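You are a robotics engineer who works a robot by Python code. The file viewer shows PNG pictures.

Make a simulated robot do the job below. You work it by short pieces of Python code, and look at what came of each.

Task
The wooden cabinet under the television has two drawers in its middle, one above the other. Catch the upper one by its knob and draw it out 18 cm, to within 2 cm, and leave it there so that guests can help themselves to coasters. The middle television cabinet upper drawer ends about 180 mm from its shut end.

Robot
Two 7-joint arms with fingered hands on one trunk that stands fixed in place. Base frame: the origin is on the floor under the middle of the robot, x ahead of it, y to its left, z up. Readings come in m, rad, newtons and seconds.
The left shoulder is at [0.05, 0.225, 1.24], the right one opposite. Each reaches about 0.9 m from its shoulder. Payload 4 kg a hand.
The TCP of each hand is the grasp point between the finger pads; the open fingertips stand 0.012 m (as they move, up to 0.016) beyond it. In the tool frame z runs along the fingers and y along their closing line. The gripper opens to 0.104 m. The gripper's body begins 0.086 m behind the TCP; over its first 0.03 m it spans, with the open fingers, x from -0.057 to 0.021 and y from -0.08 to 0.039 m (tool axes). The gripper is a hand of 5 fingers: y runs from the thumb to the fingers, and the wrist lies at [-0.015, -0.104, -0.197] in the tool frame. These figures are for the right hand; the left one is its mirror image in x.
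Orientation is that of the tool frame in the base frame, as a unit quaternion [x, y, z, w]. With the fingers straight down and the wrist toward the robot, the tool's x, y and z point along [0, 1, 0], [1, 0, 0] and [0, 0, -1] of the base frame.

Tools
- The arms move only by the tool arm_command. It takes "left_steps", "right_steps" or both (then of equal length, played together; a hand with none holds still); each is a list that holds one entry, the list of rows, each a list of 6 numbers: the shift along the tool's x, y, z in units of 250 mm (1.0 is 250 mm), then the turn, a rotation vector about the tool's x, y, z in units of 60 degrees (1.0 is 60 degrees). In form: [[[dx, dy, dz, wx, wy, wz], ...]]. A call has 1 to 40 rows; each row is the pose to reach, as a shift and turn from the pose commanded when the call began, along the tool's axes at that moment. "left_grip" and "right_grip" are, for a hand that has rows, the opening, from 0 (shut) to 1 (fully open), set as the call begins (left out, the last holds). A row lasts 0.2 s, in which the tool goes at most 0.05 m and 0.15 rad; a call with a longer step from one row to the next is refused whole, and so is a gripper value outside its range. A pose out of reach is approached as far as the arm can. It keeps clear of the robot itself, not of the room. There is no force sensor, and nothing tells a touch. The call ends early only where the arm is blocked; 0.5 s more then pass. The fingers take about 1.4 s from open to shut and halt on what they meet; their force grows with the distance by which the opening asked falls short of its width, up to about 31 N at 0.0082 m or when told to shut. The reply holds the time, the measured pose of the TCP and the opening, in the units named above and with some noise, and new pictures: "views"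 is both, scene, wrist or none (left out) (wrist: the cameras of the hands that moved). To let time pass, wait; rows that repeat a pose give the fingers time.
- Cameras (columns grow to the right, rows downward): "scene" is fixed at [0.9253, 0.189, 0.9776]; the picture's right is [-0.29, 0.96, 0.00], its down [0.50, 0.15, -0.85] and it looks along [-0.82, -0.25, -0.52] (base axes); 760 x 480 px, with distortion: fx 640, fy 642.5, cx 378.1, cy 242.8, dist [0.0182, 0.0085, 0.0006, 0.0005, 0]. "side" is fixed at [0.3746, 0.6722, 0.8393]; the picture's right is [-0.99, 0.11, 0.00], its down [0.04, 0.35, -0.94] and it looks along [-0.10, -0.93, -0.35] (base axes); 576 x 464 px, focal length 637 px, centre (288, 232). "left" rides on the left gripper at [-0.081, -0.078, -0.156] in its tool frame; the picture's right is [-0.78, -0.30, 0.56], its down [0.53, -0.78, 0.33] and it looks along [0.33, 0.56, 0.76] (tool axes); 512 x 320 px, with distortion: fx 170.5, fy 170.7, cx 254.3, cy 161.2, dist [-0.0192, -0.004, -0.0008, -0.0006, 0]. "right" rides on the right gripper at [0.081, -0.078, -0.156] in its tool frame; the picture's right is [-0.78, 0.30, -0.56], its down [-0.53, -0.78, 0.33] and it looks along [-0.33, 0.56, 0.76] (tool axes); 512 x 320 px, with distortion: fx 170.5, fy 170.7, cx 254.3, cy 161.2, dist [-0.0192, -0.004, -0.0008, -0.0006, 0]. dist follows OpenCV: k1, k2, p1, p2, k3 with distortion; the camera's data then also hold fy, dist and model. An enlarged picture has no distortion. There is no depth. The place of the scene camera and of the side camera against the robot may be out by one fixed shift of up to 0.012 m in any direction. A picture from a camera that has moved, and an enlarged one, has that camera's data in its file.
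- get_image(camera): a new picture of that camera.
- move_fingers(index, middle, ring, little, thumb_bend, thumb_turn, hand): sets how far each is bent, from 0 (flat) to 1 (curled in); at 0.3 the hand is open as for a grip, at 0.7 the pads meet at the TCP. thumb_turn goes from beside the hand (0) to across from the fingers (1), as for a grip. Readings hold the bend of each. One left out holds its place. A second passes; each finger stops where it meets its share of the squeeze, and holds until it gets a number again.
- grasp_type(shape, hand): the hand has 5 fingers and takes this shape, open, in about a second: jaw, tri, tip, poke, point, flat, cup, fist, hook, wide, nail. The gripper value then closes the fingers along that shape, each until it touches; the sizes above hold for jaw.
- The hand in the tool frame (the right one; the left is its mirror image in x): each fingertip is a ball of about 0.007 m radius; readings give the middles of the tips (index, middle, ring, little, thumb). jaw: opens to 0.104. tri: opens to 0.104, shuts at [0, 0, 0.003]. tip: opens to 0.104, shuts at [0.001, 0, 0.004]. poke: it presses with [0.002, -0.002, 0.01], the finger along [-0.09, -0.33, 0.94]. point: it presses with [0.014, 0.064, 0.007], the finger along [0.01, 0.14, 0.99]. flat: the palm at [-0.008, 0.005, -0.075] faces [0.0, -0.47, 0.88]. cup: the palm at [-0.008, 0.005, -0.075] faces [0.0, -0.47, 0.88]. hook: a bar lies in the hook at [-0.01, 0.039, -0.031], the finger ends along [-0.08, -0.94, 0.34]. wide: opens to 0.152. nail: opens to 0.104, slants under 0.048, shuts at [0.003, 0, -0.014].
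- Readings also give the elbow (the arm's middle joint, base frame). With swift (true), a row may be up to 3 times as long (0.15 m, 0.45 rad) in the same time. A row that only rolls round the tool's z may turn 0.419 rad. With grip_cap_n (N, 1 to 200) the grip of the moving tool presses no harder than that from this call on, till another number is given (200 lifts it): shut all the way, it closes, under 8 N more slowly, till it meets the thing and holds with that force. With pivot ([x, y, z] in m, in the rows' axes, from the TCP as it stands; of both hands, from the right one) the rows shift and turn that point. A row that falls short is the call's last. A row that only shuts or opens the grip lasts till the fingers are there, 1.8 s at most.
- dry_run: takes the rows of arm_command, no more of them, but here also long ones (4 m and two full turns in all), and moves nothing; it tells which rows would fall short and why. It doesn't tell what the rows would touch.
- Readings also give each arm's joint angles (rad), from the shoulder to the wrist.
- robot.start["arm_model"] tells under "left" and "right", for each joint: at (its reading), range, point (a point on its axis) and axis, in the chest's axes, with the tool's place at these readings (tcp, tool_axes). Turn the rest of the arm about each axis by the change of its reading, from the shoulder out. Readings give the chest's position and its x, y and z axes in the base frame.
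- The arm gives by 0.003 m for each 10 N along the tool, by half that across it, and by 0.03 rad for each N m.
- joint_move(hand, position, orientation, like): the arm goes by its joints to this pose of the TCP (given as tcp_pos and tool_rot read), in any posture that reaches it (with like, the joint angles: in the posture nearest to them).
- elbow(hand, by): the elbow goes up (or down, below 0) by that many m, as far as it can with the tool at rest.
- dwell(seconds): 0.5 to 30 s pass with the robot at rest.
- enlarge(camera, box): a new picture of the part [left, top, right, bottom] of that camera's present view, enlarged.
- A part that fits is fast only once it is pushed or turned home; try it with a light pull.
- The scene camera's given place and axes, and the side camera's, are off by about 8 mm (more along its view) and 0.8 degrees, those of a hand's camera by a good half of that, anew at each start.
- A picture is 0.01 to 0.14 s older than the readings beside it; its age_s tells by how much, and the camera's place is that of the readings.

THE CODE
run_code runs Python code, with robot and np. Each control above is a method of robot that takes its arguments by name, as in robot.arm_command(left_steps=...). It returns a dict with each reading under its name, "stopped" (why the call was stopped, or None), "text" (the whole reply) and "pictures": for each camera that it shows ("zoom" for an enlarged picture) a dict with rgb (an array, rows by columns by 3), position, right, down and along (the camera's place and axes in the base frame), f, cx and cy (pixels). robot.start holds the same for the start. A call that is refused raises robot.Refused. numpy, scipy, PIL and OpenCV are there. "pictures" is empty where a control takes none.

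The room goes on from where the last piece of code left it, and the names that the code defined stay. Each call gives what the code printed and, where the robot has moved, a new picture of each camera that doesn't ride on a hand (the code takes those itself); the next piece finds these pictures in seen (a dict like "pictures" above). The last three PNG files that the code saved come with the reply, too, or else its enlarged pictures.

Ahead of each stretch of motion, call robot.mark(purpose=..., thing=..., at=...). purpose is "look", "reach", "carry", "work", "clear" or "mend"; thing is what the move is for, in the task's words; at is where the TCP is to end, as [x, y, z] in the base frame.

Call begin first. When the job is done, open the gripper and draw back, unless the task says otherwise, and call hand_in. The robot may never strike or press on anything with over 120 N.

Request:
begin()

```text
The code runs in /workdir/runs/start0.
time: 0.0
left_tcp_pos: [0.4863, 0.2481, 0.6035]
left_tool_rot: [0.707, 0.707, 0.0, 0.0]
left_opening: 0.1039
left_shape: jaw
left_bend: [0.3, 0.3, 0.3, 0.3, 0.3, 0.97]
left_fingertips: [[-0.0058, 0.0572, 0.0023], [0.0113, 0.0592, 0.0039], [0.028, 0.0605, 0.0004], [0.0429, 0.0569, -0.019], [0.0001, -0.0586, 0.0017]]
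left_joint angles: [0.005, 0.262, -0.232, 1.368, 0.101, -0.689, 0.265]
left_elbow: [0.0697, 0.3127, 0.9028]
right_tcp_pos: [0.2856, -0.1453, 0.628]
right_tool_rot: [0.707, 0.707, 0.0, -0.001]
right_opening: 0.1035
right_shape: jaw
right_bend: [0.3, 0.3, 0.3, 0.3, 0.3, 0.97]
right_fingertips: [[0.0056, 0.0583, 0.0027], [-0.0104, 0.0591, 0.0038], [-0.028, 0.0585, -0.0005], [-0.0431, 0.0571, -0.0191], [0.0002, -0.0589, 0.0019]]
right_joint angles: [-0.457, 0.335, -0.503, 1.861, -0.431, -0.799, 0.829]
right_elbow: [-0.0788, -0.3309, 0.9342]
chest position: [-0.0002, 0.0004, 1.2392]
chest axes: [[1.0, 0.0, 0.0], [0.0, 1.0, 0.0], [0.0, 0.0, 1.0]]
at 0 s; pictures: scene, side
```

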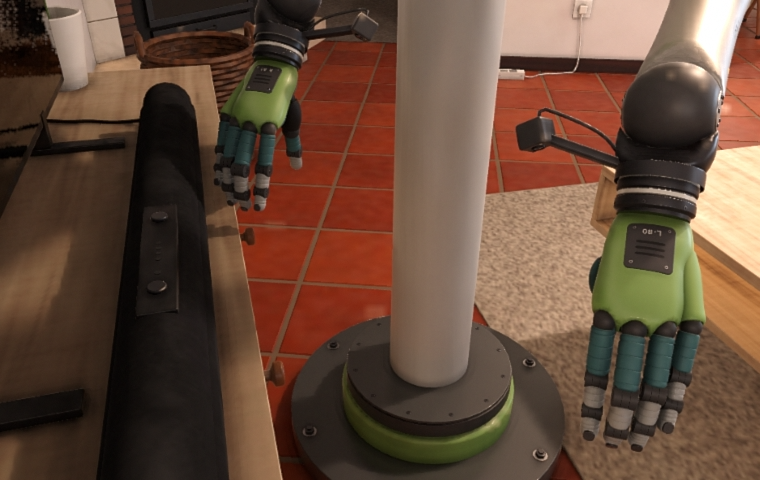

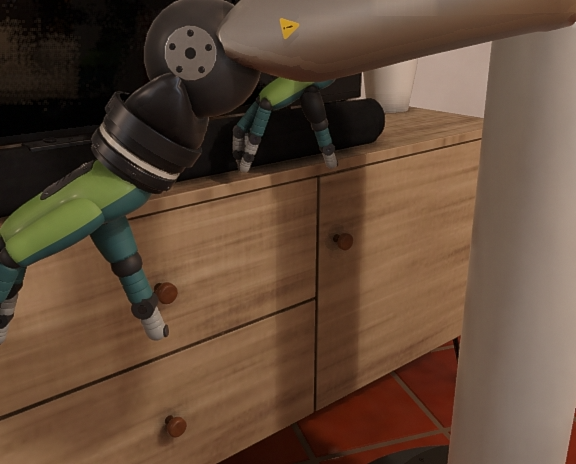

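```python
from PIL import Image
print(robot.start.keys())
print(robot.start['arm_model'])
for k,v in robot.start['pictures'].items():
    print(k,{a:b for a,b in v.items() if a!='rgb'})
P0={}
for c in ['left','right']:
    r=robot.get_image(camera=c)
    p=r['pictures'][c]; P0[c]=p
    print(c,{a:b for a,b in p.items() if a!='rgb'})
    Image.fromarray(p['rgb']).resize((1024,640),Image.LANCZOS).save(c+'0.png')
```

```text
dict_keys(['stopped', 'text', 'time', 'left_tcp_pos', 'left_tool_rot', 'left_opening', 'left_shape', 'left_bend', 'left_fingertips', 'left_joint angles', 'left_elbow', 'right_tcp_pos', 'right_tool_rot', 'right_opening', 'right_shape', 'right_bend', 'right_fingertips', 'right_joint angles', 'right_elbow', 'chest position', 'chest axes', 'pictures', 'arm_model'])
{'left': {'at': [0.00576, 0.26232, -0.23265, 1.36834, 0.1014, -0.68923, 0.26477], 'range': [[-1.15192, 2.96706], [-0.40143, 2.56563], [-2.56563, 2.56563], [0.03491, 2.51327], [-2.86234, 2.86234], [-2.00713, 2.00713], [-3.00197, 3.00197]], 'point': [[0.05, 0.155, 0.0], [0.05, 0.225, 0.0], [0.0506, 0.2522, -0.1014], [0.0714, 0.3113, -0.3391], [0.1684, 0.2998, -0.3839], [0.3827, 0.2625, -0.4394], [0.4157, 0.2626, -0.4833]], 'axis': [[0.0, -1.0, 0.0], [1.0, 0.0, 0.0058], [-0.0056, -0.2594, 0.9658], [-0.2291, -0.9398, -0.2537], [-0.9546, 0.166, 0.2472], [-0.2087, -0.9652, -0.1578], [-0.6017, -0.0005, 0.7988]], 'slides': [False, False, False, False, False, False, False], 'tcp': [0.4871, 0.2476, -0.6366], 'tool_axes': [[-0.0004, 1.0, 0.0003], [1.0, 0.0004, -0.0002], [-0.0002, 0.0003, -1.0]]}, 'right': {'at': [-0.45728, 0.33475, -0.50196, 1.86, -0.43075, -0.79988, 0.82973], 'range': [[-1.15192, 2.96706], [-0.40143, 2.56563], [-2.56563, 2.56563], [0.03491, 2.51327], [-2.86234, 2.86234], [-2.00713, 2.00713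], [-3.00197, 3.00197]], 'point': [[0.05, -0.155, 0.0], [0.05, -0.225, 0.0], [0.0062, -0.2595, -0.089], [-0.0816, -0.3309, -0.3072], [-0.0004, -0.2787, -0.3545], [0.1805, -0.1599, -0.414], [0.2136, -0.1599, -0.4579]], 'axis': [[0.0, -1.0, 0.0], [-0.8973, 0.0, 0.4414], [-0.4169, -0.3285, -0.8475], [0.5588, -0.828, 0.046], [0.806, 0.5292, -0.2651], [0.5893, -0.675, 0.444], [0.6018, 0.0, -0.7987]], 'slides': [False, False, False, False, False, False, False], 'tcp': [0.2849, -0.1449, -0.6112], 'tool_axes': [[0.0, 1.0, 0.0], [1.0, 0.0, -0.0001], [-0.0001, 0.0, -1.0]]}}
scene {'position': array([0.9253, 0.189 , 0.9776]), 'right': array([-0.2888,  0.9574,  0.    ]), 'down': array([ 0.4988,  0.1504, -0.8536]), 'along': array([-0.8172, -0.2465, -0.521 ]), 'f': 640.0, 'cx': 378.1, 'cy': 242.8, 'fy': 642.5, 'dist': array([0.0182, 0.0085, 0.0006, 0.0005, 0.    ]), 'model': 'radial', 'age_s': 0.09}
right {'position': array([ 0.2066, -0.0645,  0.7836]), 'right': array([ 0.2968, -0.7758,  0.5567]), 'down': array([-0.7771, -0.535 , -0.3313]), 'along': array([ 0.5549, -0.3344, -0.7618]), 'f': 170.5, 'cx': 254.3, 'cy': 161.2, 'fy': 170.7, 'dist': array([-0.0192, -0.004 , -0.0008, -0.0006,  0.    ]), 'model': 'radial', 'age_s': 0.04}
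left {'position': array([0.4092, 0.167 , 0.7573]), 'right': array([-0.2961, -0.7758, -0.5572]), 'down': array([-0.7769,  0.535 , -0.3319]), 'along': array([ 0.5556,  0.3347, -0.7611]), 'f': 170.5, 'cx': 254.3, 'cy': 161.2, 'fy': 170.7, 'dist': array([-0.0192, -0.004 , -0.0008, -0.0006,  0.    ]), 'model': 'radial', 'age_s': 0.025}
side {'position': array([0.3746, 0.6722, 0.8393]), 'right': array([-0.9937,  0.1121,  0.    ]), 'down': array([ 0.0393,  0.3483, -0.9365]), 'along': array([-0.1049, -0.9307, -0.3505]), 'f': 637.4, 'cx': 288.0, 'cy': 232.0, 'age_s': 0.042}
left {'position': array([0.4092, 0.167 , 0.7573]), 'right': array([-0.2961, -0.7758, -0.5572]), 'down': array([-0.7769,  0.535 , -0.3319]), 'along': array([ 0.5556,  0.3347, -0.7611]), 'f': 170.5, 'cx': 254.3, 'cy': 161.2, 'fy': 170.7, 'dist': array([-0.0192, -0.004 , -0.0008, -0.0006,  0.    ]), 'model': 'radial', 'age_s': 0.025}
right {'position': array([ 0.2066, -0.0645,  0.7836]), 'right': array([ 0.2968, -0.7758,  0.5567]), 'down': array([-0.7771, -0.535 , -0.3313]), 'along': array([ 0.5549, -0.3344, -0.7618]), 'f': 170.5, 'cx': 254.3, 'cy': 161.2, 'fy': 170.7, 'dist': array([-0.0192, -0.004 , -0.0008, -0.0006,  0.    ]), 'model': 'radial', 'age_s': 0.04}
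at 0 s; pictures: left0.png, right0.png
```

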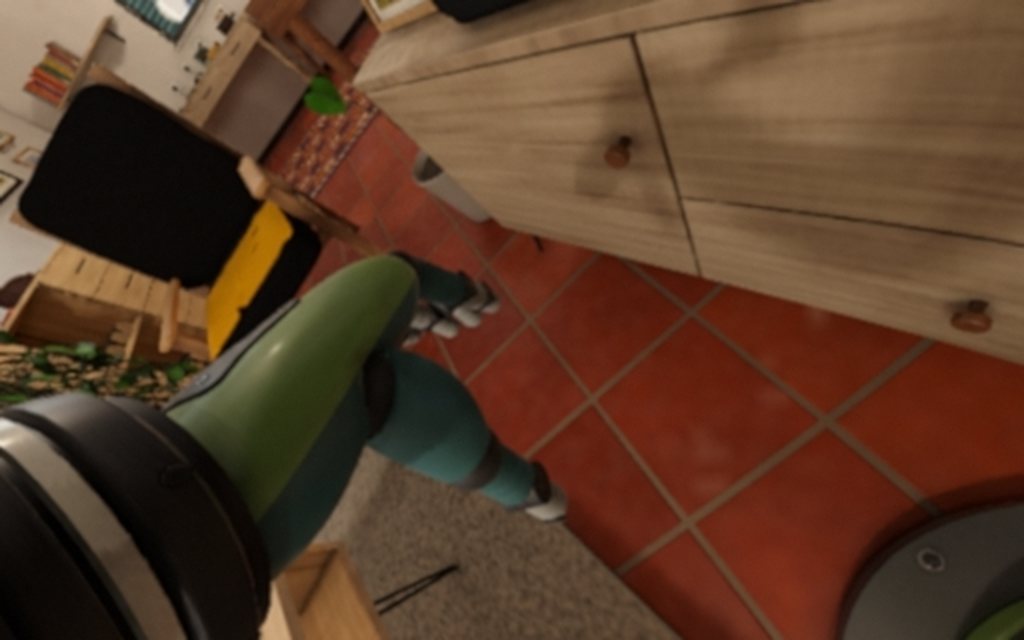

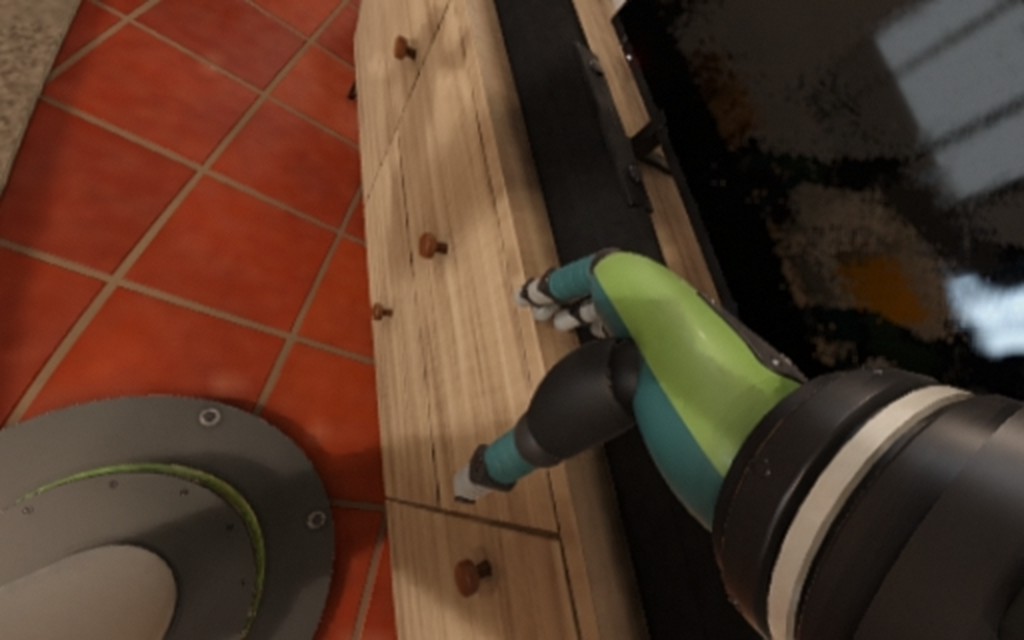

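```python
Z={}
def zoom(cam,box,name):
    r=robot.enlarge(camera=cam,box=box); p=r['pictures']['zoom']; Z[name]=p
    Image.fromarray(p['rgb']).save(name+'.png'); print(name,p['rgb'].shape,{a:b for a,b in p.items() if a!='rgb'}); return p
zoom('side',[120,250,220,340],'s1')
zoom('scene',[230,330,330,420],'c1')
zoom('right',[175,90,255,170],'r1')
```

```text
s1 (464, 576, 3) {'position': array([0.3746, 0.6722, 0.8393]), 'right': array([-0.9937,  0.1121,  0.    ]), 'down': array([ 0.0393,  0.3483, -0.9365]), 'along': array([-0.1049, -0.9307, -0.3505]), 'f': 3286.2, 'cx': 896.4, 'cy': -92.8, 'age_s': 0.042}
c1 (479, 760, 3) {'position': array([0.9253, 0.189 , 0.9776]), 'right': array([-0.2888,  0.9574,  0.    ]), 'down': array([ 0.4988,  0.1504, -0.8536]), 'along': array([-0.8172, -0.2465, -0.521 ]), 'f': 3429.3, 'cx': 905.0, 'cy': -464.8, 'age_s': 0.09}
r1 (320, 512, 3) {'position': array([ 0.2066, -0.0645,  0.7836]), 'right': array([ 0.2968, -0.7758,  0.5567]), 'down': array([-0.7771, -0.535 , -0.3313]), 'along': array([ 0.5549, -0.3344, -0.7618]), 'f': 678.6, 'cx': 413.3, 'cy': 284.7, 'age_s': 0.04}
at 0 s; pictures: s1.png, c1.png, r1.png
```

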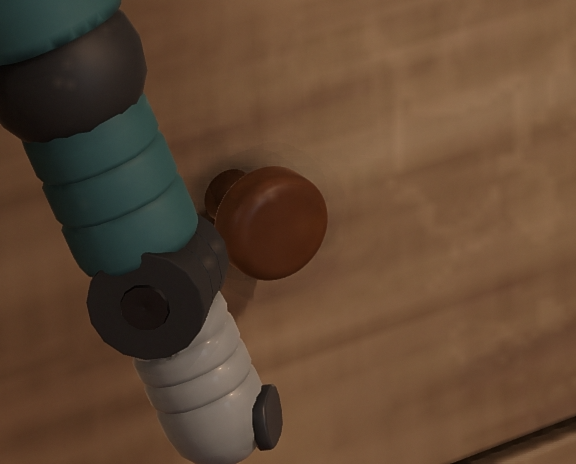

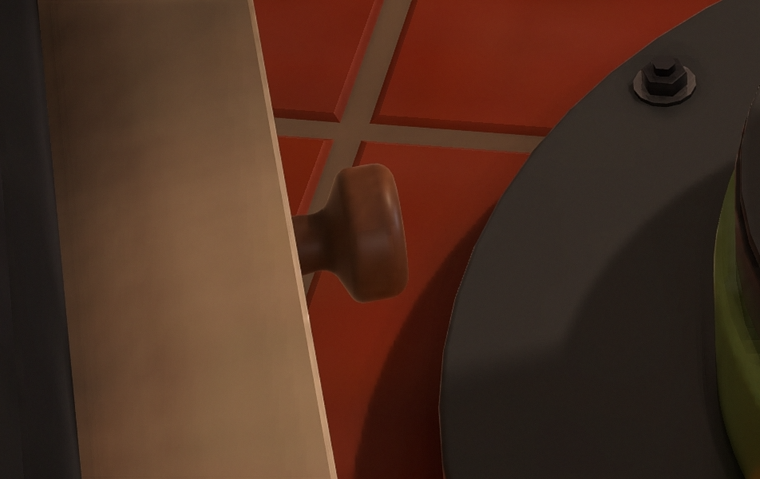

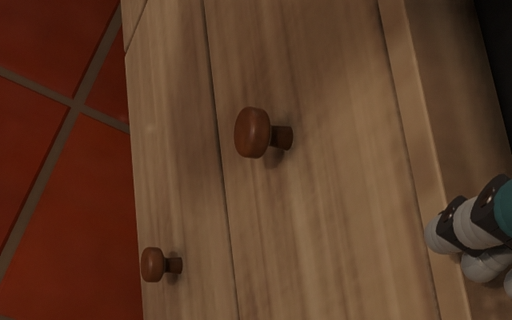

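```python
import cv2
def ray(p,u,v):
    fy=p.get('fy',p['f'])
    if 'dist' in p:
        K=np.array([[p['f'],0,p['cx']],[0,fy,p['cy']],[0,0,1]])
        x,y=cv2.undistortPoints(np.array([[[u,v]]],float),K,np.array(p['dist'],float))[0,0]
    else: x,y=(u-p['cx'])/p['f'],(v-p['cy'])/fy
    d=x*np.array(p['right'])+y*np.array(p['down'])+np.array(p['along'])
    return np.array(p['position']),d/np.linalg.norm(d)
def tri(rs):
    A=np.zeros((3,3));b=np.zeros(3)
    for o,d in rs:
        M=np.eye(3)-np.outer(d,d);A+=M;b+=M@o
    x=np.linalg.solve(A,b)
    return x,[round(float(np.linalg.norm(np.cross(x-o,d))),4) for o,d in rs]
def proj(p,X):
    X=np.array(X)-p['position']; c=np.array([X@p['right'],X@p['down'],X@p['along']])
    x,y=c[0]/c[2],c[1]/c[2]
    if 'dist' in p:
        k1,k2,p1,p2,k3=p['dist'];r2=x*x+y*y;f=1+k1*r2+k2*r2*r2
        x,y=x*f+2*p1*x*y+p2*(r2+2*x*x),y*f+p1*(r2+2*y*y)+2*p2*x*y
    return np.array([p['f']*x+p['cx'],p.get('fy',p['f'])*y+p['cy']])
S=robot.start['pictures']
print('upper',tri([ray(Z['s1'],272,223),ray(Z['c1'],372,232),ray(Z['r1'],253,132)]))
print('upper s+r',tri([ray(Z['s1'],272,223),ray(Z['r1'],253,132)]))
print('upper c+r',tri([ray(Z['c1'],372,232),ray(Z['r1'],253,132)]))
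print('upper c+s',tri([ray(Z['c1'],372,232),ray(Z['s1'],272,223)]))
print('lower',tri([ray(S['side'],176,426),ray(Z['r1'],153,265),ray(P0['left'],972/2,320/2)]))
print('door R',tri([ray(S['side'],344,241),ray(S['scene'],249,236),ray(P0['right'],467/2,577/2)]))
print('door L',tri([ray(P0['left'],617/2,156/2),ray(P0['right'],401/2,47/2)]))
zoom('side',[280,150,400,320],'s2')
zoom('right',[170,220,300,320],'r2')
zoom('left',[290,0,512,200],'l2')
```

```text
upper (array([ 0.44675311, -0.07347814,  0.4824384 ]), [0.0012, 0.0022, 0.003])
upper s+r (array([ 0.44728259, -0.07538246,  0.4820817 ]), [0.0018, 0.0018])
upper c+r (array([ 0.44757184, -0.07340819,  0.48309291]), [0.0025, 0.0025])
upper c+s (array([ 0.44590826, -0.07166039,  0.4820936 ]), [0.0005, 0.0005])
lower (array([ 0.44868647, -0.07543459,  0.27718472]), [0.0019, 0.001, 0.001])
door R (array([ 0.18456517, -0.24143048,  0.47946689]), [0.0029, 0.0027, 0.0043])
door L (array([0.72258105, 0.1013491 , 0.46850314]), [0.0003, 0.0003])
s2 (464, 576, 3) {'position': array([0.3746, 0.6722, 0.8393]), 'right': array([-0.9937,  0.1121,  0.    ]), 'down': array([ 0.0393,  0.3483, -0.9365]), 'along': array([-0.1049, -0.9307, -0.3505]), 'f': 1739.8, 'cx': 146.1, 'cy': 223.8, 'age_s': 0.042}
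r2 (320, 512, 3) {'position': array([ 0.2066, -0.0645,  0.7836]), 'right': array([ 0.2968, -0.7758,  0.5567]), 'down': array([-0.7771, -0.535 , -0.3313]), 'along': array([ 0.5549, -0.3344, -0.7618]), 'f': 521.5, 'cx': 316.6, 'cy': -180.3, 'age_s': 0.04}
l2 (320, 512, 3) {'position': array([0.4092, 0.167 , 0.7573]), 'right': array([-0.2961, -0.7758, -0.5572]), 'down': array([-0.7769,  0.535 , -0.3319]), 'along': array([ 0.5556,  0.3347, -0.7611]), 'f': 228.4, 'cx': 44.3, 'cy': 262.3, 'age_s': 0.025}
at 0 s; pictures: s2.png, r2.png, l2.png
```

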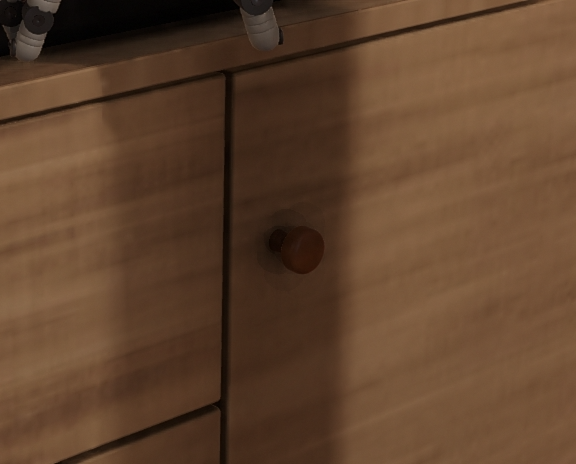

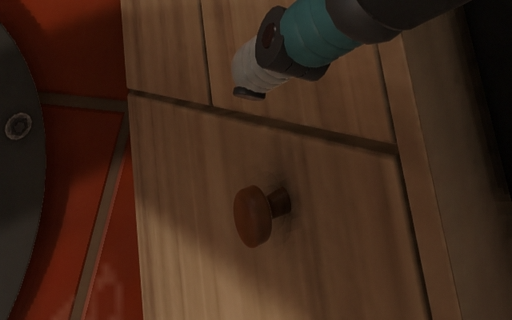

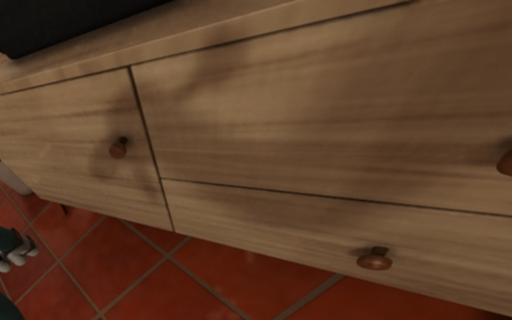

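```python
from scipy.spatial.transform import Rotation as Rot
from scipy.optimize import least_squares
AM=robot.start['arm_model']; CH=np.array([0,0,1.2395])
def fk(q,h='right'):
    m=AM[h]; R=np.eye(3); T=np.zeros(3); pts=[]
    for i in range(7):
        a=np.array(m['axis'][i]);a/=np.linalg.norm(a);p=np.array(m['point'][i])
        pts.append(R@p+T+CH)
        Ri=Rot.from_rotvec(a*(q[i]-m['at'][i])).as_matrix()
        T=R@(p-Ri@p)+T; R=R@Ri
    return R@np.array(m['tcp'])+T+CH, R@np.array(m['tool_axes']).T, np.array(pts)
q=np.array(AM['right']['at'])
for e in [0.035,0.1,0.2,0.3,0.4,0.5,0.6,0.8]:
    q2=q.copy();q2[3]=e;p,R,pts=fk(q2);print(e,np.linalg.norm(pts[5]-pts[1]))
p,R,pts=fk(q);print(R.T@(pts[5]-p))
def hdir(p,a,b):
    o,d1=ray(p,*a);o,d2=ray(p,*b);N=np.cross(d1,d2);t=np.cross(N,[0,0,1]);t/=np.linalg.norm(t)
    if t[0]<0:t=-t
    return np.degrees(np.arctan2(t[1],t[0]))
print(hdir(S['side'],(0,417),(316,298)),hdir(S['scene'],(211,66),(281,479)),hdir(Z['l2'],(161,179),(511,216)),hdir(Z['l2'],(131,66),(410,2)),hdir(Z['r1'],(203,0),(239,319)),hdir(Z['c1'],(253,0),(337,478)))
zoom('right',[200,110,232,134],'r3')
zoom('scene',[560,190,740,470],'c2')
zoom('side',[0,130,220,370],'s3')
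```

```text
0.035 0.6806690421117724
0.1 0.681223455579474
0.2 0.680672730024123
0.3 0.6784221357026359
0.4 0.6744773125174384
0.5 0.6688481465161625
0.6 0.6615487459208249
0.8 0.6420165697817447
[-0.015      -0.10441972 -0.19718956]
32.69023733172947 31.96296729845387 34.1233017478743 34.03993146044521 33.42657415235316 32.11605043004061
r3 (320, 512, 3) {'position': array([ 0.2066, -0.0645,  0.7836]), 'right': array([ 0.2968, -0.7758,  0.5567]), 'down': array([-0.7771, -0.535 , -0.3313]), 'along': array([ 0.5549, -0.3344, -0.7618]), 'f': 2000.6, 'cx': 705.8, 'cy': 620.1, 'age_s': 0.04}
c2 (479, 760, 3) {'position': array([0.9253, 0.189 , 0.9776]), 'right': array([-0.2888,  0.9574,  0.    ]), 'down': array([ 0.4988,  0.1504, -0.8536]), 'along': array([-0.8172, -0.2465, -0.521 ]), 'f': 1104.2, 'cx': 96.7, 'cy': 90.4, 'age_s': 0.09}
s3 (464, 576, 3) {'position': array([0.3746, 0.6722, 0.8393]), 'right': array([-0.9937,  0.1121,  0.    ]), 'down': array([ 0.0393,  0.3483, -0.9365]), 'along': array([-0.1049, -0.9307, -0.3505]), 'f': 1232.3, 'cx': 556.8, 'cy': 197.2, 'age_s': 0.042}
at 0 s; pictures: r3.png, c2.png, s3.png
```

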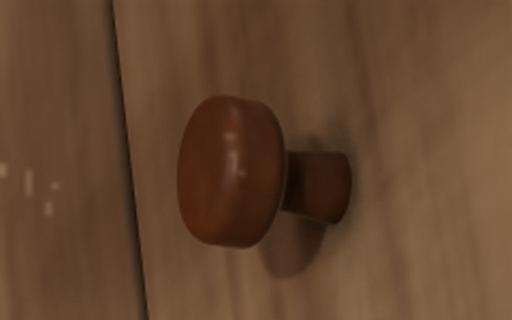

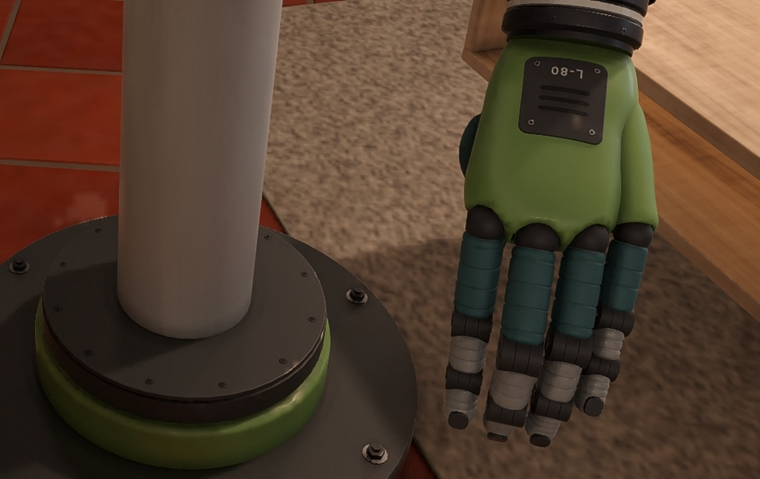

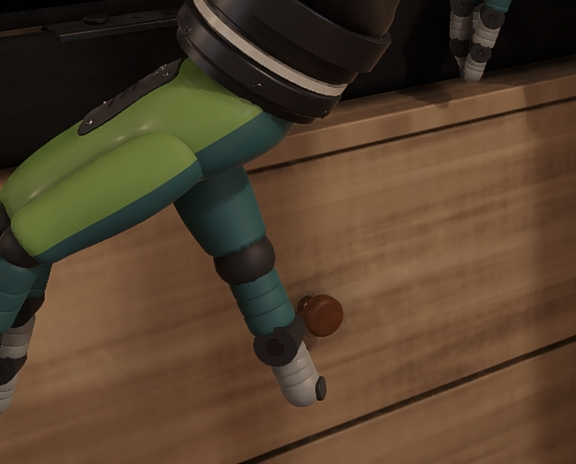

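```python
def cam_of(name): return {'s':'side','c':'scene','r':'right','l':'left'}[name[0]]
V=dict(Z); V['s0']=S['side'];V['c0']=S['scene'];V['r0']=P0['right'];V['l0']=P0['left']
obs=[('K','s1',272,223),('K','c1',372,232),('K','r3',231,172),('KB','r3',338,188),
('KL','s0',176,426),('KL','r1',153,265),('KL','l2',374,262),
('DR','s2',302,250),('DR','r2',253,216),('DR','c0',249,236),('DL','l2',118,151),('DL','r0',200.5,23.5),
('TR','s2',227,72),('TR','r2',397,151),('MR','s2',220,404),('MR','r2',211,107),('BR','s0',315,411),('BR','r2',129,92),
('TL','l2',130,66),('ML','l2',161,179),('BL','l2',174,231),('BL','r1',124,53)]
lines=[('M','s0',0,417),('M','l2',511,216),('M','r1',203,0),('M','r1',239,319),('T','l2',410,2),('T','s0',482,139),('T','s2',0,121),('T','r1',378,0),('T','r1',439,319),
('E','c0',211,66),('E','c0',281,479),('E','c1',251,0),('E','c1',334,478),('E','r1',403,0),('E','r1',472,319),('E','s2',0,88)]
cams=['side','scene','right','left']
def frame(th): return np.array([np.cos(th),np.sin(th),0]),np.array([-np.sin(th),np.cos(th),0])
def model(x):
    K=x[:3];t,n=frame(x[3]);L,w,zt,zm,zb,zl,dd,zd,ze,ne=x[4:14];U=np.array([0,0,1.]);F=K-L*n;F0=F*[1,1,0];K0=K*[1,1,0]
    return dict(K=K,KB=F,KL=K0+zl*U,DR=K0-dd*t+zd*U,DL=K0+dd*t+zd*U,TR=F0-w*t+zt*U,MR=F0-w*t+zm*U,BR=F0-w*t+zb*U,TL=F0+w*t+zt*U,ML=F0+w*t+zm*U,BL=F0+w*t+zb*U,M=F0+zm*U,T=F0+zt*U,E=F0+ne*n+ze*U),t,n
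def res(x):
    m,t,n=model(x);r=[]
    def rr(v,u_,v_):
        i=cams.index(cam_of(v));c=x[14+6*i:20+6*i];o,d=ray(V[v],u_,v_);return o+c[:3],Rot.from_rotvec(c[3:]).apply(d)
    for k,v,a,b in obs:
        o,d=rr(v,a,b);r+=list(np.cross(m[k]-o,d)/0.0008)
    for k,v,a,b in lines:
        o,d=rr(v,a,b);N=np.cross(d,t);r.append((m[k]-o)@N/np.linalg.norm(N)/0.0008)
    for i in range(4):
        c=x[14+6*i:20+6*i];s=(0.007,0.009) if i<2 else (0.003,0.006);r+=list(c[:3]/s[0])+list(c[3:]/s[1])
    return np.array(r)
x0=np.r_[0.447,-0.074,0.482,np.radians(32.5),0.02,0.25,0.58,0.38,0.18,0.277,0.315,0.475,0.61,0,np.zeros(24)]
s=least_squares(res,x0);xs=s.x;sd=np.sqrt(np.diag(np.linalg.inv(s.jac.T@s.jac)))
np.set_printoptions(precision=4,suppress=True,linewidth=150)
print(xs[:14],np.degrees(xs[3]));print(sd[:14]);print(xs[14:].reshape(4,6));print(np.abs(s.fun).max(),np.sqrt(np.mean(s.fun**2)))
RL=Rot.from_quat(robot.start['left_tool_rot']).as_matrix();pL=np.array(robot.start['left_tcp_pos'])
for nm,(u,v),xx in [('little MCP',(15,245),0.048),('palm heel',(200,175),0.05),('thumb mcp',(245,260),0.005),('thumb ip',(277,346),0.008),('thumb tip',(301,385),0),('cuff lo',(330,118),0.015),('cuff hi',(180,55),0.015)]:
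    o,d=ray(Z['s3'],u,v);o=RL.T@(o-pL);d=RL.T@d;print(nm,o+d*(xx-o[0])/d[0])
zoom('scene',[200,50,320,220],'c3')
zoom('side',[220,70,350,180],'s4')
zoom('right',[215,110,375,260],'r4')
```

```text
[ 0.4495 -0.0762  0.4827  0.5819  0.0215  0.2765  0.5843  0.3819  0.1672  0.2803  0.3172  0.4756  0.6027  0.0014] 33.337633017866914
[0.0025 0.0026 0.0031 0.0035 0.0007 0.0023 0.0027 0.0039 0.0056 0.0046 0.0026 0.0033 0.0026 0.0011]
[[-0.0005  0.     -0.0069 -0.0099 -0.0018  0.004 ]
 [-0.0056  0.0008 -0.0004  0.0093  0.0011  0.0229]
 [-0.0014  0.0003  0.0018 -0.0016 -0.0022 -0.0017]
 [ 0.0025 -0.0005 -0.0005 -0.0051 -0.0006 -0.0093]]
2.5398880144501232 0.724401800513045
little MCP [ 0.048   0.0181 -0.0853]
palm heel [ 0.05   -0.0414 -0.1071]
thumb mcp [ 0.005  -0.0456 -0.0585]
thumb ip [ 0.008  -0.0546 -0.0248]
thumb tip [ 0.     -0.0612 -0.0036]
cuff lo [ 0.015  -0.08   -0.1138]
cuff hi [ 0.015  -0.0326 -0.1371]
c3 (479, 760, 3) {'position': array([0.9253, 0.189 , 0.9776]), 'right': array([-0.2888,  0.9574,  0.    ]), 'down': array([ 0.4988,  0.1504, -0.8536]), 'along': array([-0.8172, -0.2465, -0.521 ]), 'f': 1812.9, 'cx': 714.1, 'cy': 543.2, 'age_s': 0.09}
s4 (464, 576, 3) {'position': array([0.3746, 0.6722, 0.8393]), 'right': array([-0.9937,  0.1121,  0.    ]), 'down': array([ 0.0393,  0.3483, -0.9365]), 'along': array([-0.1049, -0.9307, -0.3505]), 'f': 2688.7, 'cx': 300.7, 'cy': 683.3, 'age_s': 0.042}
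r4 (320, 512, 3) {'position': array([ 0.2066, -0.0645,  0.7836]), 'right': array([ 0.2968, -0.7758,  0.5567]), 'down': array([-0.7771, -0.535 , -0.3313]), 'along': array([ 0.5549, -0.3344, -0.7618]), 'f': 357.3, 'cx': 168.0, 'cy': 108.2, 'age_s': 0.04}
at 0 s; pictures: c3.png, s4.png, r4.png
```

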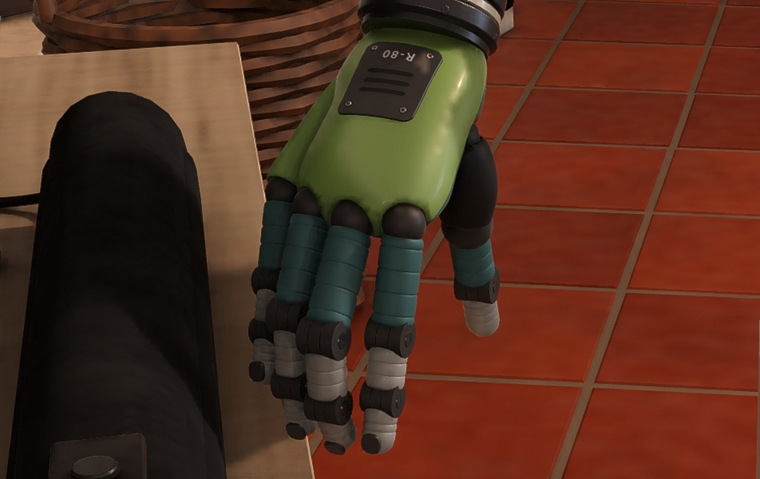

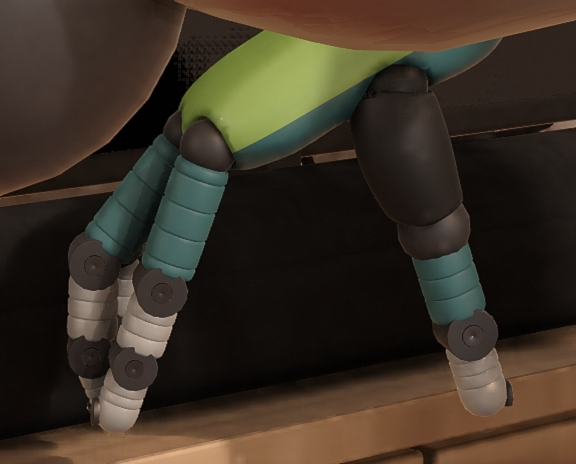

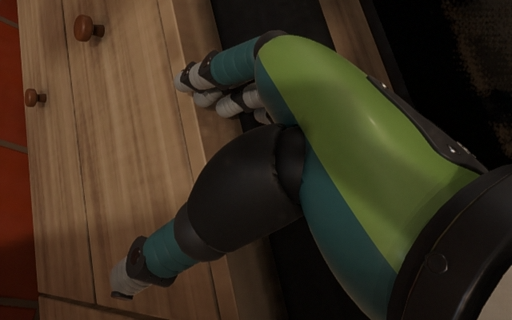

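```python
from scipy.spatial.transform import Slerp
K=xs[:3].copy();th=np.radians(33.2);t,n=frame(th);U=np.array([0,0,1.]);B=np.array([t,n,U])
def ori(b,psi,roll=0):
    b=np.radians(b);z=-np.sin(b)*n-np.cos(b)*U;x=np.cos(b)*n-np.sin(b)*U
    R=np.array([x,t,z]).T
    return Rot.from_rotvec(n*np.radians(roll)).as_matrix()@Rot.from_rotvec(U*np.radians(psi)).as_matrix()@R
SH=np.array([0.05,-0.225,1.2395]);W=np.array([-0.015,-0.1044,-0.1972])
def rows_for(p0,R0,poses):
    return [[list(map(float,np.r_[R0.T@(p-p0)/0.25,Rot.from_matrix(R0.T@R).as_rotvec()/np.radians(60)])) for p,R in poses]]
hand={'thumb_open':((0,-0.035,0.006),.007),'thumb':((0,-0.021,0.007),.007),'index':((0.006,0.021,0.007),.007),'middle':((-0.011,0.021,0.008),.007),'middle_open':((-0.011,0.035,0.008),.007),
'ring_flat':((-0.03,0.09,-0.015),.007),'ring_pip':((-0.031,0.065,-0.055),.009),'little_flat':((-0.045,0.08,-0.035),.007),'little_pip':((-0.046,0.05,-0.065),.009),'little_mcp':((-0.048,0.018,-0.085),.011),'heel':((-0.045,-0.041,-0.107),.013),'cuff':((-0.015,-0.056,-0.128),.042)}
for b,psi in [(25,0),(30,8),(32,12),(34,15),(30,12),(37,20)]:
    R=ori(b,psi);print(b,psi,'reach',[round(np.linalg.norm(K+n*(d+0.003)+R@W-SH),4) for d in (0,0.18)],{k:round(float(n@R@np.array(v[0])-v[1]+0.0215+0.003),3) for k,v in hand.items()})
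Rg=ori(32,12)
p0=np.array(robot.start['right_tcp_pos']);R0=Rot.from_quat(robot.start['right_tool_rot']).as_matrix()
print(B@(p0-K))
ppre=K+0.055*n+0.008*U
def bez(c,s):
    c=[np.array(a) for a in c]
    while len(c)>1:c=[(1-s)*a+s*b for a,b in zip(c[:-1],c[1:])]
    return c[0]
N=13;sl=Slerp([0,1],Rot.from_matrix([R0,Rg]))
path=[]
for i in range(1,N+1):
    u=i/N;s_=0.5*u+0.5*(3*u*u-2*u**3)
    path.append((bez([p0,p0+0.05*n+0.04*t,ppre+0.03*n+0.06*U-0.03*t,ppre],s_),sl(s_).as_matrix()))
tips=np.array(robot.start['right_fingertips'])
for p,R in path:
    X=np.array([B@(p+R@a-K) for a in list(tips)+[(-0.048,0.018,-0.085),(-0.045,-0.041,-0.107)]]);i=X[:,1].argmin()
    print(B@(p-K),'closest',i,X[i,1]+0.0215-0.007,X[i,2]+K[2]-0.007)
full=path+[(K+0.003*n+0.004*U,Rg)]+[(K+n*(0.003+d)+0.004*U,Rg) for d in np.linspace(0.03,0.18,6)]
r=robot.dry_run(right_steps=rows_for(p0,R0,full));print(r['text'])
```

```text
25 0 reach [np.float64(0.6514), np.float64(0.6701)] {'thumb_open': 0.015, 'thumb': 0.015, 'index': 0.02, 'middle': 0.004, 'middle_open': 0.004, 'ring_flat': -0.003, 'ring_pip': 0.011, 'little_flat': -0.008, 'little_pip': 0.001, 'little_mcp': 0.006, 'heel': 0.016, 'cuff': 0.023}
30 8 reach [np.float64(0.6523), np.float64(0.671)] {'thumb_open': 0.01, 'thumb': 0.011, 'index': 0.022, 'middle': 0.007, 'middle_open': 0.009, 'ring_flat': 0.012, 'ring_pip': 0.025, 'little_flat': 0.007, 'little_pip': 0.015, 'little_mcp': 0.017, 'heel': 0.02, 'cuff': 0.025}
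32 12 reach [np.float64(0.6524), np.float64(0.6706)] {'thumb_open': 0.007, 'thumb': 0.01, 'index': 0.023, 'middle': 0.009, 'middle_open': 0.012, 'ring_flat': 0.019, 'ring_pip': 0.032, 'little_flat': 0.015, 'little_pip': 0.021, 'little_mcp': 0.021, 'heel': 0.021, 'cuff': 0.025}
34 15 reach [np.float64(0.6532), np.float64(0.6712)] {'thumb_open': 0.005, 'thumb': 0.008, 'index': 0.024, 'middle': 0.01, 'middle_open': 0.013, 'ring_flat': 0.025, 'ring_pip': 0.037, 'little_flat': 0.021, 'little_pip': 0.027, 'little_mcp': 0.026, 'heel': 0.023, 'cuff': 0.025}
30 12 reach [np.float64(0.6505), np.float64(0.6671)] {'thumb_open': 0.007, 'thumb': 0.01, 'index': 0.024, 'middle': 0.009, 'middle_open': 0.012, 'ring_flat': 0.018, 'ring_pip': 0.03, 'little_flat': 0.013, 'little_pip': 0.019, 'little_mcp': 0.018, 'heel': 0.017, 'cuff': 0.021}
37 20 reach [np.float64(0.6544), np.float64(0.6716)] {'thumb_open': 0.002, 'thumb': 0.006, 'index': 0.025, 'middle': 0.012, 'middle_open': 0.017, 'ring_flat': 0.034, 'ring_pip': 0.046, 'little_flat': 0.031, 'little_pip': 0.035, 'little_mcp': 0.032, 'heel': 0.024, 'cuff': 0.024}
[-0.175   0.032   0.1453]
[-0.1689  0.0387  0.1448] closest 3 -0.012747735005379842 0.6410988542932484
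[-0.1598  0.0466  0.1427] closest 3 -0.0027004184246080263 0.6410614126732278
[-0.1473  0.0548  0.1382] closest 3 0.008259219986108235 0.6388676488077344
[-0.1318  0.0622  0.1306] closest 3 0.01923630084386073 0.6338373032487823
[-0.1136  0.0682  0.12  ] closest 3 0.02947259118518742 0.6257019471366547
[-0.0938  0.0723  0.1067] closest 3 0.03838674522876504 0.614632561368783
[-0.0737  0.0741  0.0912] closest 3 0.045596380356872086 0.6011925372075029
[-0.0545  0.0739  0.0746] closest 3 0.05092437223746068 0.5862355507046455
[-0.0374  0.0717  0.0579] closest 3 0.05439131478700803 0.5707727427429716
[-0.0231  0.0681  0.0421] closest 3 0.05619540439865075 0.5558357324444152
[-0.0123  0.0636  0.0281] closest 3 0.05668035462513862 0.5423610386373134
[-0.0047  0.059   0.0165] closest 3 0.05629148752807971 0.5311172710113093
[0.    0.055 0.008] closest 3 0.05551988867710333 0.5226887830601284
right hand would fall short: row 19, 20 (row 19: the arm would meet the robot's body; short by 0.008 m and 0.0 rad; no clear posture reaches the last pose from here)
right fingertips at the last pose, as now bent (base frame): [[0.387, 0.121, 0.481], [0.399, 0.111, 0.49], [0.407, 0.102, 0.502], [0.408, 0.099, 0.526], [0.308, 0.034, 0.485]]
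at 0 s; pictures: scene, side
```

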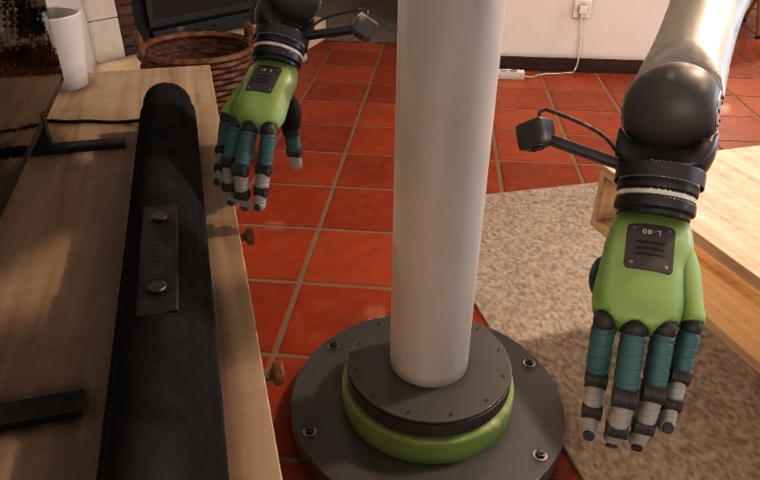

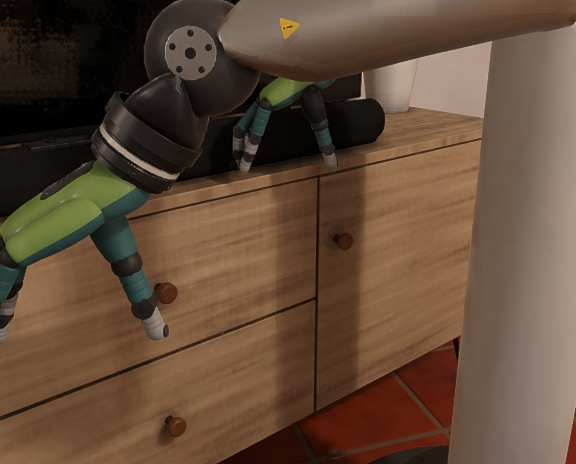

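```python
def mkpath(Rg,ppre,N=13):
    sl=Slerp([0,1],Rot.from_matrix([R0,Rg]));path=[]
    for i in range(1,N+1):
        u=i/N;s_=0.5*u+0.5*(3*u*u-2*u**3)
        path.append((bez([p0,p0+0.05*n+0.04*t,ppre+0.03*n+0.06*U-0.03*t,ppre],s_),sl(s_).as_matrix()))
    return path
ds=[0.04,0.08,0.12,0.14,0.15,0.16,0.17,0.18,0.19,0.2]
def test(R):
    full=mkpath(R,ppre)+[(K+0.003*n+0.004*U,R)]+[(K+n*(0.003+d)+0.004*U,R) for d in ds]
    r=robot.dry_run(right_steps=rows_for(p0,R0,full));return r['text'].split('\n')[0]
import time
for b,psi,roll in [(32,12,0),(32,12,10),(32,12,-10),(25,12,0),(25,12,10),(25,12,-10),(20,12,0),(25,20,0),(25,20,10),(25,20,20),(15,15,0),(15,15,10)]:
    R=ori(b,psi,roll);t0=time.time();w=K+n*0.183+0.004*U+R@W
    print(b,psi,roll,'wrist',w,round(np.linalg.norm(w-SH),4),test(R),round(time.time()-t0,1))
```

```text
32 12 0 wrist [0.2106 0.0675 0.6618] 0.6671 right hand would fall short: row 19, 20, 21, 22, 23, 24 (row 19: the arm would meet the robot's body; short by 0.006 m and 0.0 rad; no clear posture reaches the last pose from here) 0.7
32 12 10 wrist [0.2376 0.0852 0.6802] 0.6665 right hand would fall short: row 18, 19, 20, 21, 22, 23, 24 (row 18: the arm would meet the robot's body; short by 0.007 m and 0.0 rad; no clear posture reaches the last pose from here) 0.8
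32 12 -10 wrist [0.1867 0.0518 0.6381] 0.676 right hand would fall short: row 18, 19, 20, 21, 22, 23, 24 (row 18: the arm would meet the robot's body; short by 0.005 m and 0.0 rad; no clear posture reaches the last pose from here) 0.9
25 12 0 wrist [0.2263 0.052  0.6717] 0.6559 right hand would fall short: row 22, 23, 24 (row 22: the arm would meet the robot's body; short by 0.008 m and 0.0 rad; no clear posture reaches the last pose from here) 0.7
25 12 10 wrist [0.2546 0.0705 0.6892] 0.6573 right hand would fall short: row 22, 23, 24 (row 22: the arm would meet the robot's body; short by 0.01 m and 0.0 rad; no clear posture reaches the last pose from here) 0.9
25 12 -10 wrist [0.2008 0.0353 0.6487] 0.663 right hand would fall short: row 22, 23, 24 (row 22: the arm would meet the robot's body; short by 0.008 m and 0.0 rad; no clear posture reaches the last pose from here) 0.9
20 12 0 wrist [0.2379 0.0404 0.6771] 0.6497 every row is in reach 0.7
25 20 0 wrist [0.2309 0.0351 0.6717] 0.6502 every row is in reach 0.6
25 20 10 wrist [0.2594 0.0537 0.6901] 0.6507 right hand would fall short: row 23, 24 (row 23: the arm would meet the robot's body; short by 0.006 m and 0.0 rad; no clear posture reaches the last pose from here) 0.7
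25 20 20 wrist [0.29   0.0738 0.7023] 0.6599 right hand would fall short: row 22, 23, 24 (row 22: the arm would meet the robot's body; short by 0.01 m and 0.0 rad; no clear posture reaches the last pose from here) 0.7
15 15 0 wrist [0.2525 0.0234 0.681 ] 0.6439 every row is in reach 0.3
15 15 10 wrist [0.2821 0.0428 0.6972] 0.6478 every row is in reach 0.8
at 0 s; pictures: scene, side
```

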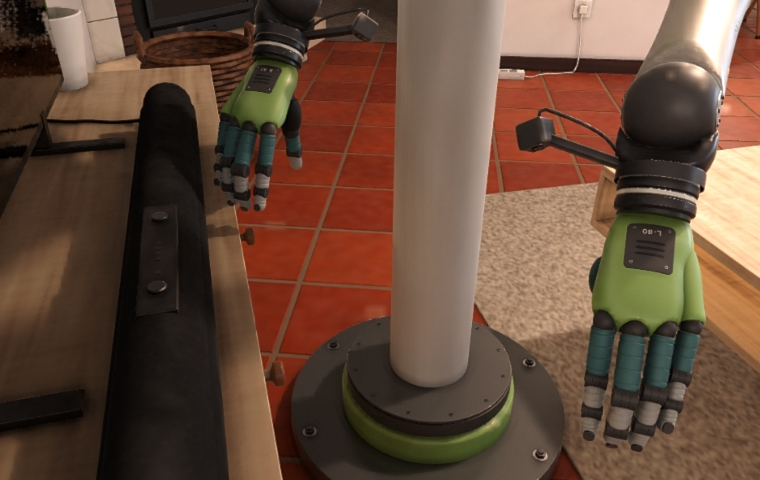

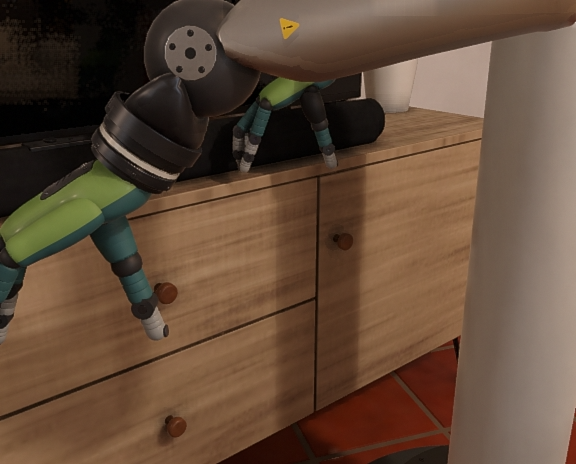

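```python
ds=[0.04,0.08,0.12,0.14,0.16,0.17,0.175,0.18,0.185,0.19,0.195,0.2,0.21]
def test2(b0,b1,psi,roll):
    Ra=ori(b0,psi,roll)
    full=mkpath(Ra,ppre)+[(K+0.001*n+0.004*U,Ra)]+[(K+n*(0.001+d)+0.004*U,ori(b0+(b1-b0)*min(1,d/0.16),psi,roll)) for d in ds]
    tx=robot.dry_run(right_steps=rows_for(p0,R0,full))['text'].split('\n')[0]
    if 'every row' in tx:return 'all'
    import re
    i=int(re.search(r'row (\d+)',tx).group(1));return ('first short',ds[i-15] if i>=15 else i)
for b1,psi,roll in [(24,14,0),(24,14,-4),(24,14,-8),(23,15,0),(23,15,-4),(22,14,0),(22,14,-4),(22,14,-8),(24,16,-4),(21,12,-4)]:
    R=ori(b1,psi,roll)
    print(b1,psi,roll,test2(30,b1,psi,roll),{k:(round(float(n@R@np.array(v[0])-v[1]+0.0215+0.001),3),round(float(U@R@np.array(v[0])+0.004),3)) for k,v in hand.items() if k in('thumb_open','middle','little_flat','little_pip','little_mcp','heel','cuff')})
```

```text
24 14 0 ('first short', 0.195) {'thumb_open': (0.005, -0.001), 'middle': (0.008, 0.001), 'little_flat': (0.009, 0.054), 'little_pip': (0.01, 0.082), 'little_mcp': (0.007, 0.101), 'heel': (0.002, 0.12), 'cuff': (0.004, 0.127)}
24 14 -4 ('first short', 0.2) {'thumb_open': (0.005, -0.004), 'middle': (0.008, 0.003), 'little_flat': (0.009, 0.06), 'little_pip': (0.01, 0.086), 'little_mcp': (0.007, 0.102), 'heel': (0.002, 0.117), 'cuff': (0.004, 0.122)}
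24 14 -8 ('first short', 0.195) {'thumb_open': (0.005, -0.006), 'middle': (0.008, 0.004), 'little_flat': (0.009, 0.065), 'little_pip': (0.01, 0.089), 'little_mcp': (0.007, 0.103), 'heel': (0.002, 0.113), 'cuff': (0.004, 0.117)}
23 15 0 ('first short', 0.21) {'thumb_open': (0.004, -0.002), 'middle': (0.008, 0.001), 'little_flat': (0.009, 0.054), 'little_pip': (0.01, 0.082), 'little_mcp': (0.006, 0.101), 'heel': (-0.001, 0.12), 'cuff': (0.001, 0.128)}
23 15 -4 ('first short', 0.21) {'thumb_open': (0.004, -0.004), 'middle': (0.008, 0.003), 'little_flat': (0.009, 0.06), 'little_pip': (0.01, 0.085), 'little_mcp': (0.006, 0.102), 'heel': (-0.001, 0.117), 'cuff': (0.001, 0.123)}
22 14 0 ('first short', 0.21) {'thumb_open': (0.005, -0.002), 'middle': (0.008, 0.001), 'little_flat': (0.007, 0.053), 'little_pip': (0.008, 0.081), 'little_mcp': (0.004, 0.101), 'heel': (-0.002, 0.12), 'cuff': (-0.0, 0.128)}
22 14 -4 ('first short', 0.21) {'thumb_open': (0.005, -0.004), 'middle': (0.008, 0.002), 'little_flat': (0.007, 0.059), 'little_pip': (0.008, 0.085), 'little_mcp': (0.004, 0.102), 'heel': (-0.002, 0.117), 'cuff': (-0.0, 0.124)}
22 14 -8 ('first short', 0.21) {'thumb_open': (0.005, -0.006), 'middle': (0.008, 0.004), 'little_flat': (0.007, 0.065), 'little_pip': (0.008, 0.088), 'little_mcp': (0.004, 0.103), 'heel': (-0.002, 0.113), 'cuff': (-0.0, 0.118)}
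24 16 -4 ('first short', 0.21) {'thumb_open': (0.004, -0.004), 'middle': (0.009, 0.003), 'little_flat': (0.012, 0.06), 'little_pip': (0.012, 0.086), 'little_mcp': (0.008, 0.102), 'heel': (0.001, 0.117), 'cuff': (0.002, 0.122)}
21 12 -4 ('first short', 0.21) {'thumb_open': (0.006, -0.004), 'middle': (0.007, 0.002), 'little_flat': (0.003, 0.059), 'little_pip': (0.005, 0.085), 'little_mcp': (0.001, 0.102), 'heel': (-0.003, 0.117), 'cuff': (0.0, 0.124)}
at 0 s; pictures: scene, side
```

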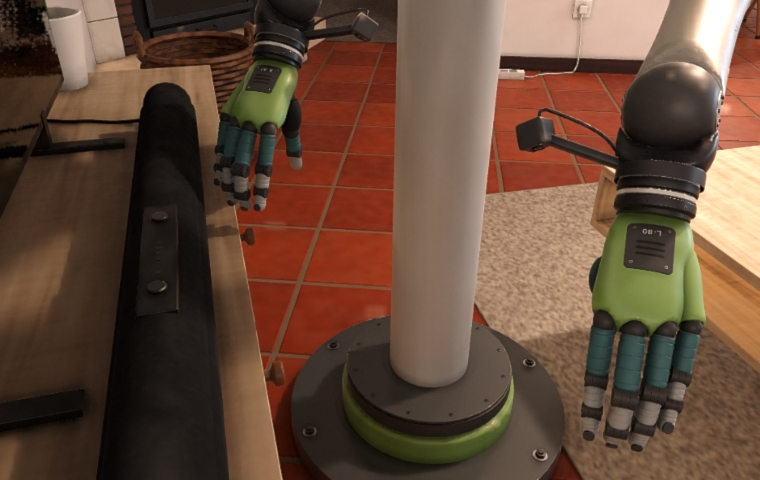

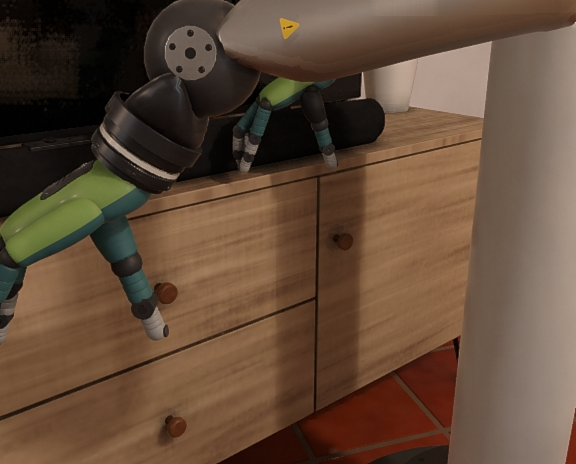

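```python
Rg=ori(29,14);ppre=K+0.05*n+0.006*U
path=mkpath(Rg,ppre,N=12)
robot.mark(purpose='reach',thing='upper drawer knob',at=[float(a) for a in K+0.001*n+0.004*U])
r=robot.arm_command(right_steps=rows_for(p0,R0,path));print(r['text'])
pc,Rc=path[-1]
if r['stopped'] is None:
    r=robot.move_fingers(index=0.48,middle=0.48,ring=0.08,little=0.08,thumb_bend=0.48,hand='right');print(r['text'])
last=r
print(B@(np.array(r['right_tcp_pos'])-K),Rot.from_matrix(Rg.T@Rot.from_quat(r['right_tool_rot']).as_matrix()).as_rotvec())
p=robot.get_image(camera='right')['pictures']['right'];P1=p
Image.fromarray(p['rgb']).resize((1024,640),Image.LANCZOS).save('right1.png');print(proj(p,K))
```

```text
time: 2.8
left_tcp_pos: [0.4863, 0.248, 0.6034]
left_tool_rot: [0.707, 0.707, 0.0, 0.0]
left_opening: 0.1039
left_shape: jaw
left_bend: [0.3, 0.3, 0.3, 0.3, 0.3, 0.97]
left_fingertips: [[-0.0058, 0.0572, 0.0023], [0.0113, 0.0592, 0.0039], [0.028, 0.0605, 0.0004], [0.0429, 0.0569, -0.019], [0.0001, -0.0586, 0.0017]]
left_joint angles: [0.005, 0.262, -0.232, 1.368, 0.101, -0.689, 0.265]
left_elbow: [0.0697, 0.3127, 0.9028]
right_tcp_pos: [0.4221, -0.0344, 0.489]
right_tool_rot: [0.353, 0.902, -0.092, 0.232]
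right_opening: 0.1036
right_shape: jaw
right_bend: [0.3, 0.3, 0.3, 0.3, 0.3, 0.97]
right_fingertips: [[0.0056, 0.0583, 0.0027], [-0.0104, 0.0591, 0.0038], [-0.028, 0.0585, -0.0005], [-0.0431, 0.0571, -0.0191], [0.0002, -0.0589, 0.0019]]
right_joint angles: [0.129, 0.01, -0.815, 0.796, -1.044, -0.361, 0.752]
right_elbow: [0.112, -0.2155, 0.8954]
right joints allow a turn about the tool's z of: [0.349, 0.0]
chest position: [-0.0001, 0.0004, 1.2392]
chest axes: [[1.0, 0.0, -0.0001], [0.0, 1.0, 0.0], [0.0001, 0.0, 1.0]]
time: 4.1
left_tcp_pos: [0.4863, 0.2482, 0.6035]
left_tool_rot: [0.707, 0.707, 0.0, 0.0]
left_opening: 0.1039
left_shape: jaw
left_bend: [0.3, 0.3, 0.3, 0.3, 0.3, 0.97]
left_fingertips: [[-0.0058, 0.0572, 0.0023], [0.0113, 0.0592, 0.0039], [0.028, 0.0605, 0.0004], [0.0429, 0.0569, -0.019], [0.0001, -0.0586, 0.0017]]
left_joint angles: [0.005, 0.262, -0.232, 1.368, 0.101, -0.689, 0.265]
left_elbow: [0.0697, 0.3127, 0.9028]
right_tcp_pos: [0.4222, -0.0353, 0.4901]
right_tool_rot: [0.353, 0.902, -0.091, 0.232]
right_opening: 0.0608
right_shape: fingers
right_bend: [0.45, 0.47, 0.08, 0.09, 0.58, 0.97]
right_fingertips: [[0.0055, 0.0388, 0.0049], [-0.0113, 0.0356, 0.0045], [-0.0315, 0.0886, -0.0155], [-0.0496, 0.0709, -0.0302], [0.0029, -0.0376, 0.0036]]
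right_joint angles: [0.127, 0.01, -0.815, 0.799, -1.04, -0.361, 0.75]
right_elbow: [0.1076, -0.216, 0.8924]
chest position: [-0.0002, 0.0004, 1.2392]
chest axes: [[1.0, 0.0, 0.0], [0.0, 1.0, 0.0], [0.0, 0.0, 1.0]]
[-0.0004  0.0492  0.0074] [-0.0001  0.0025 -0.0009]
[263.7659 219.3117]
at 4 s; pictures: scene, side, right1.png
```

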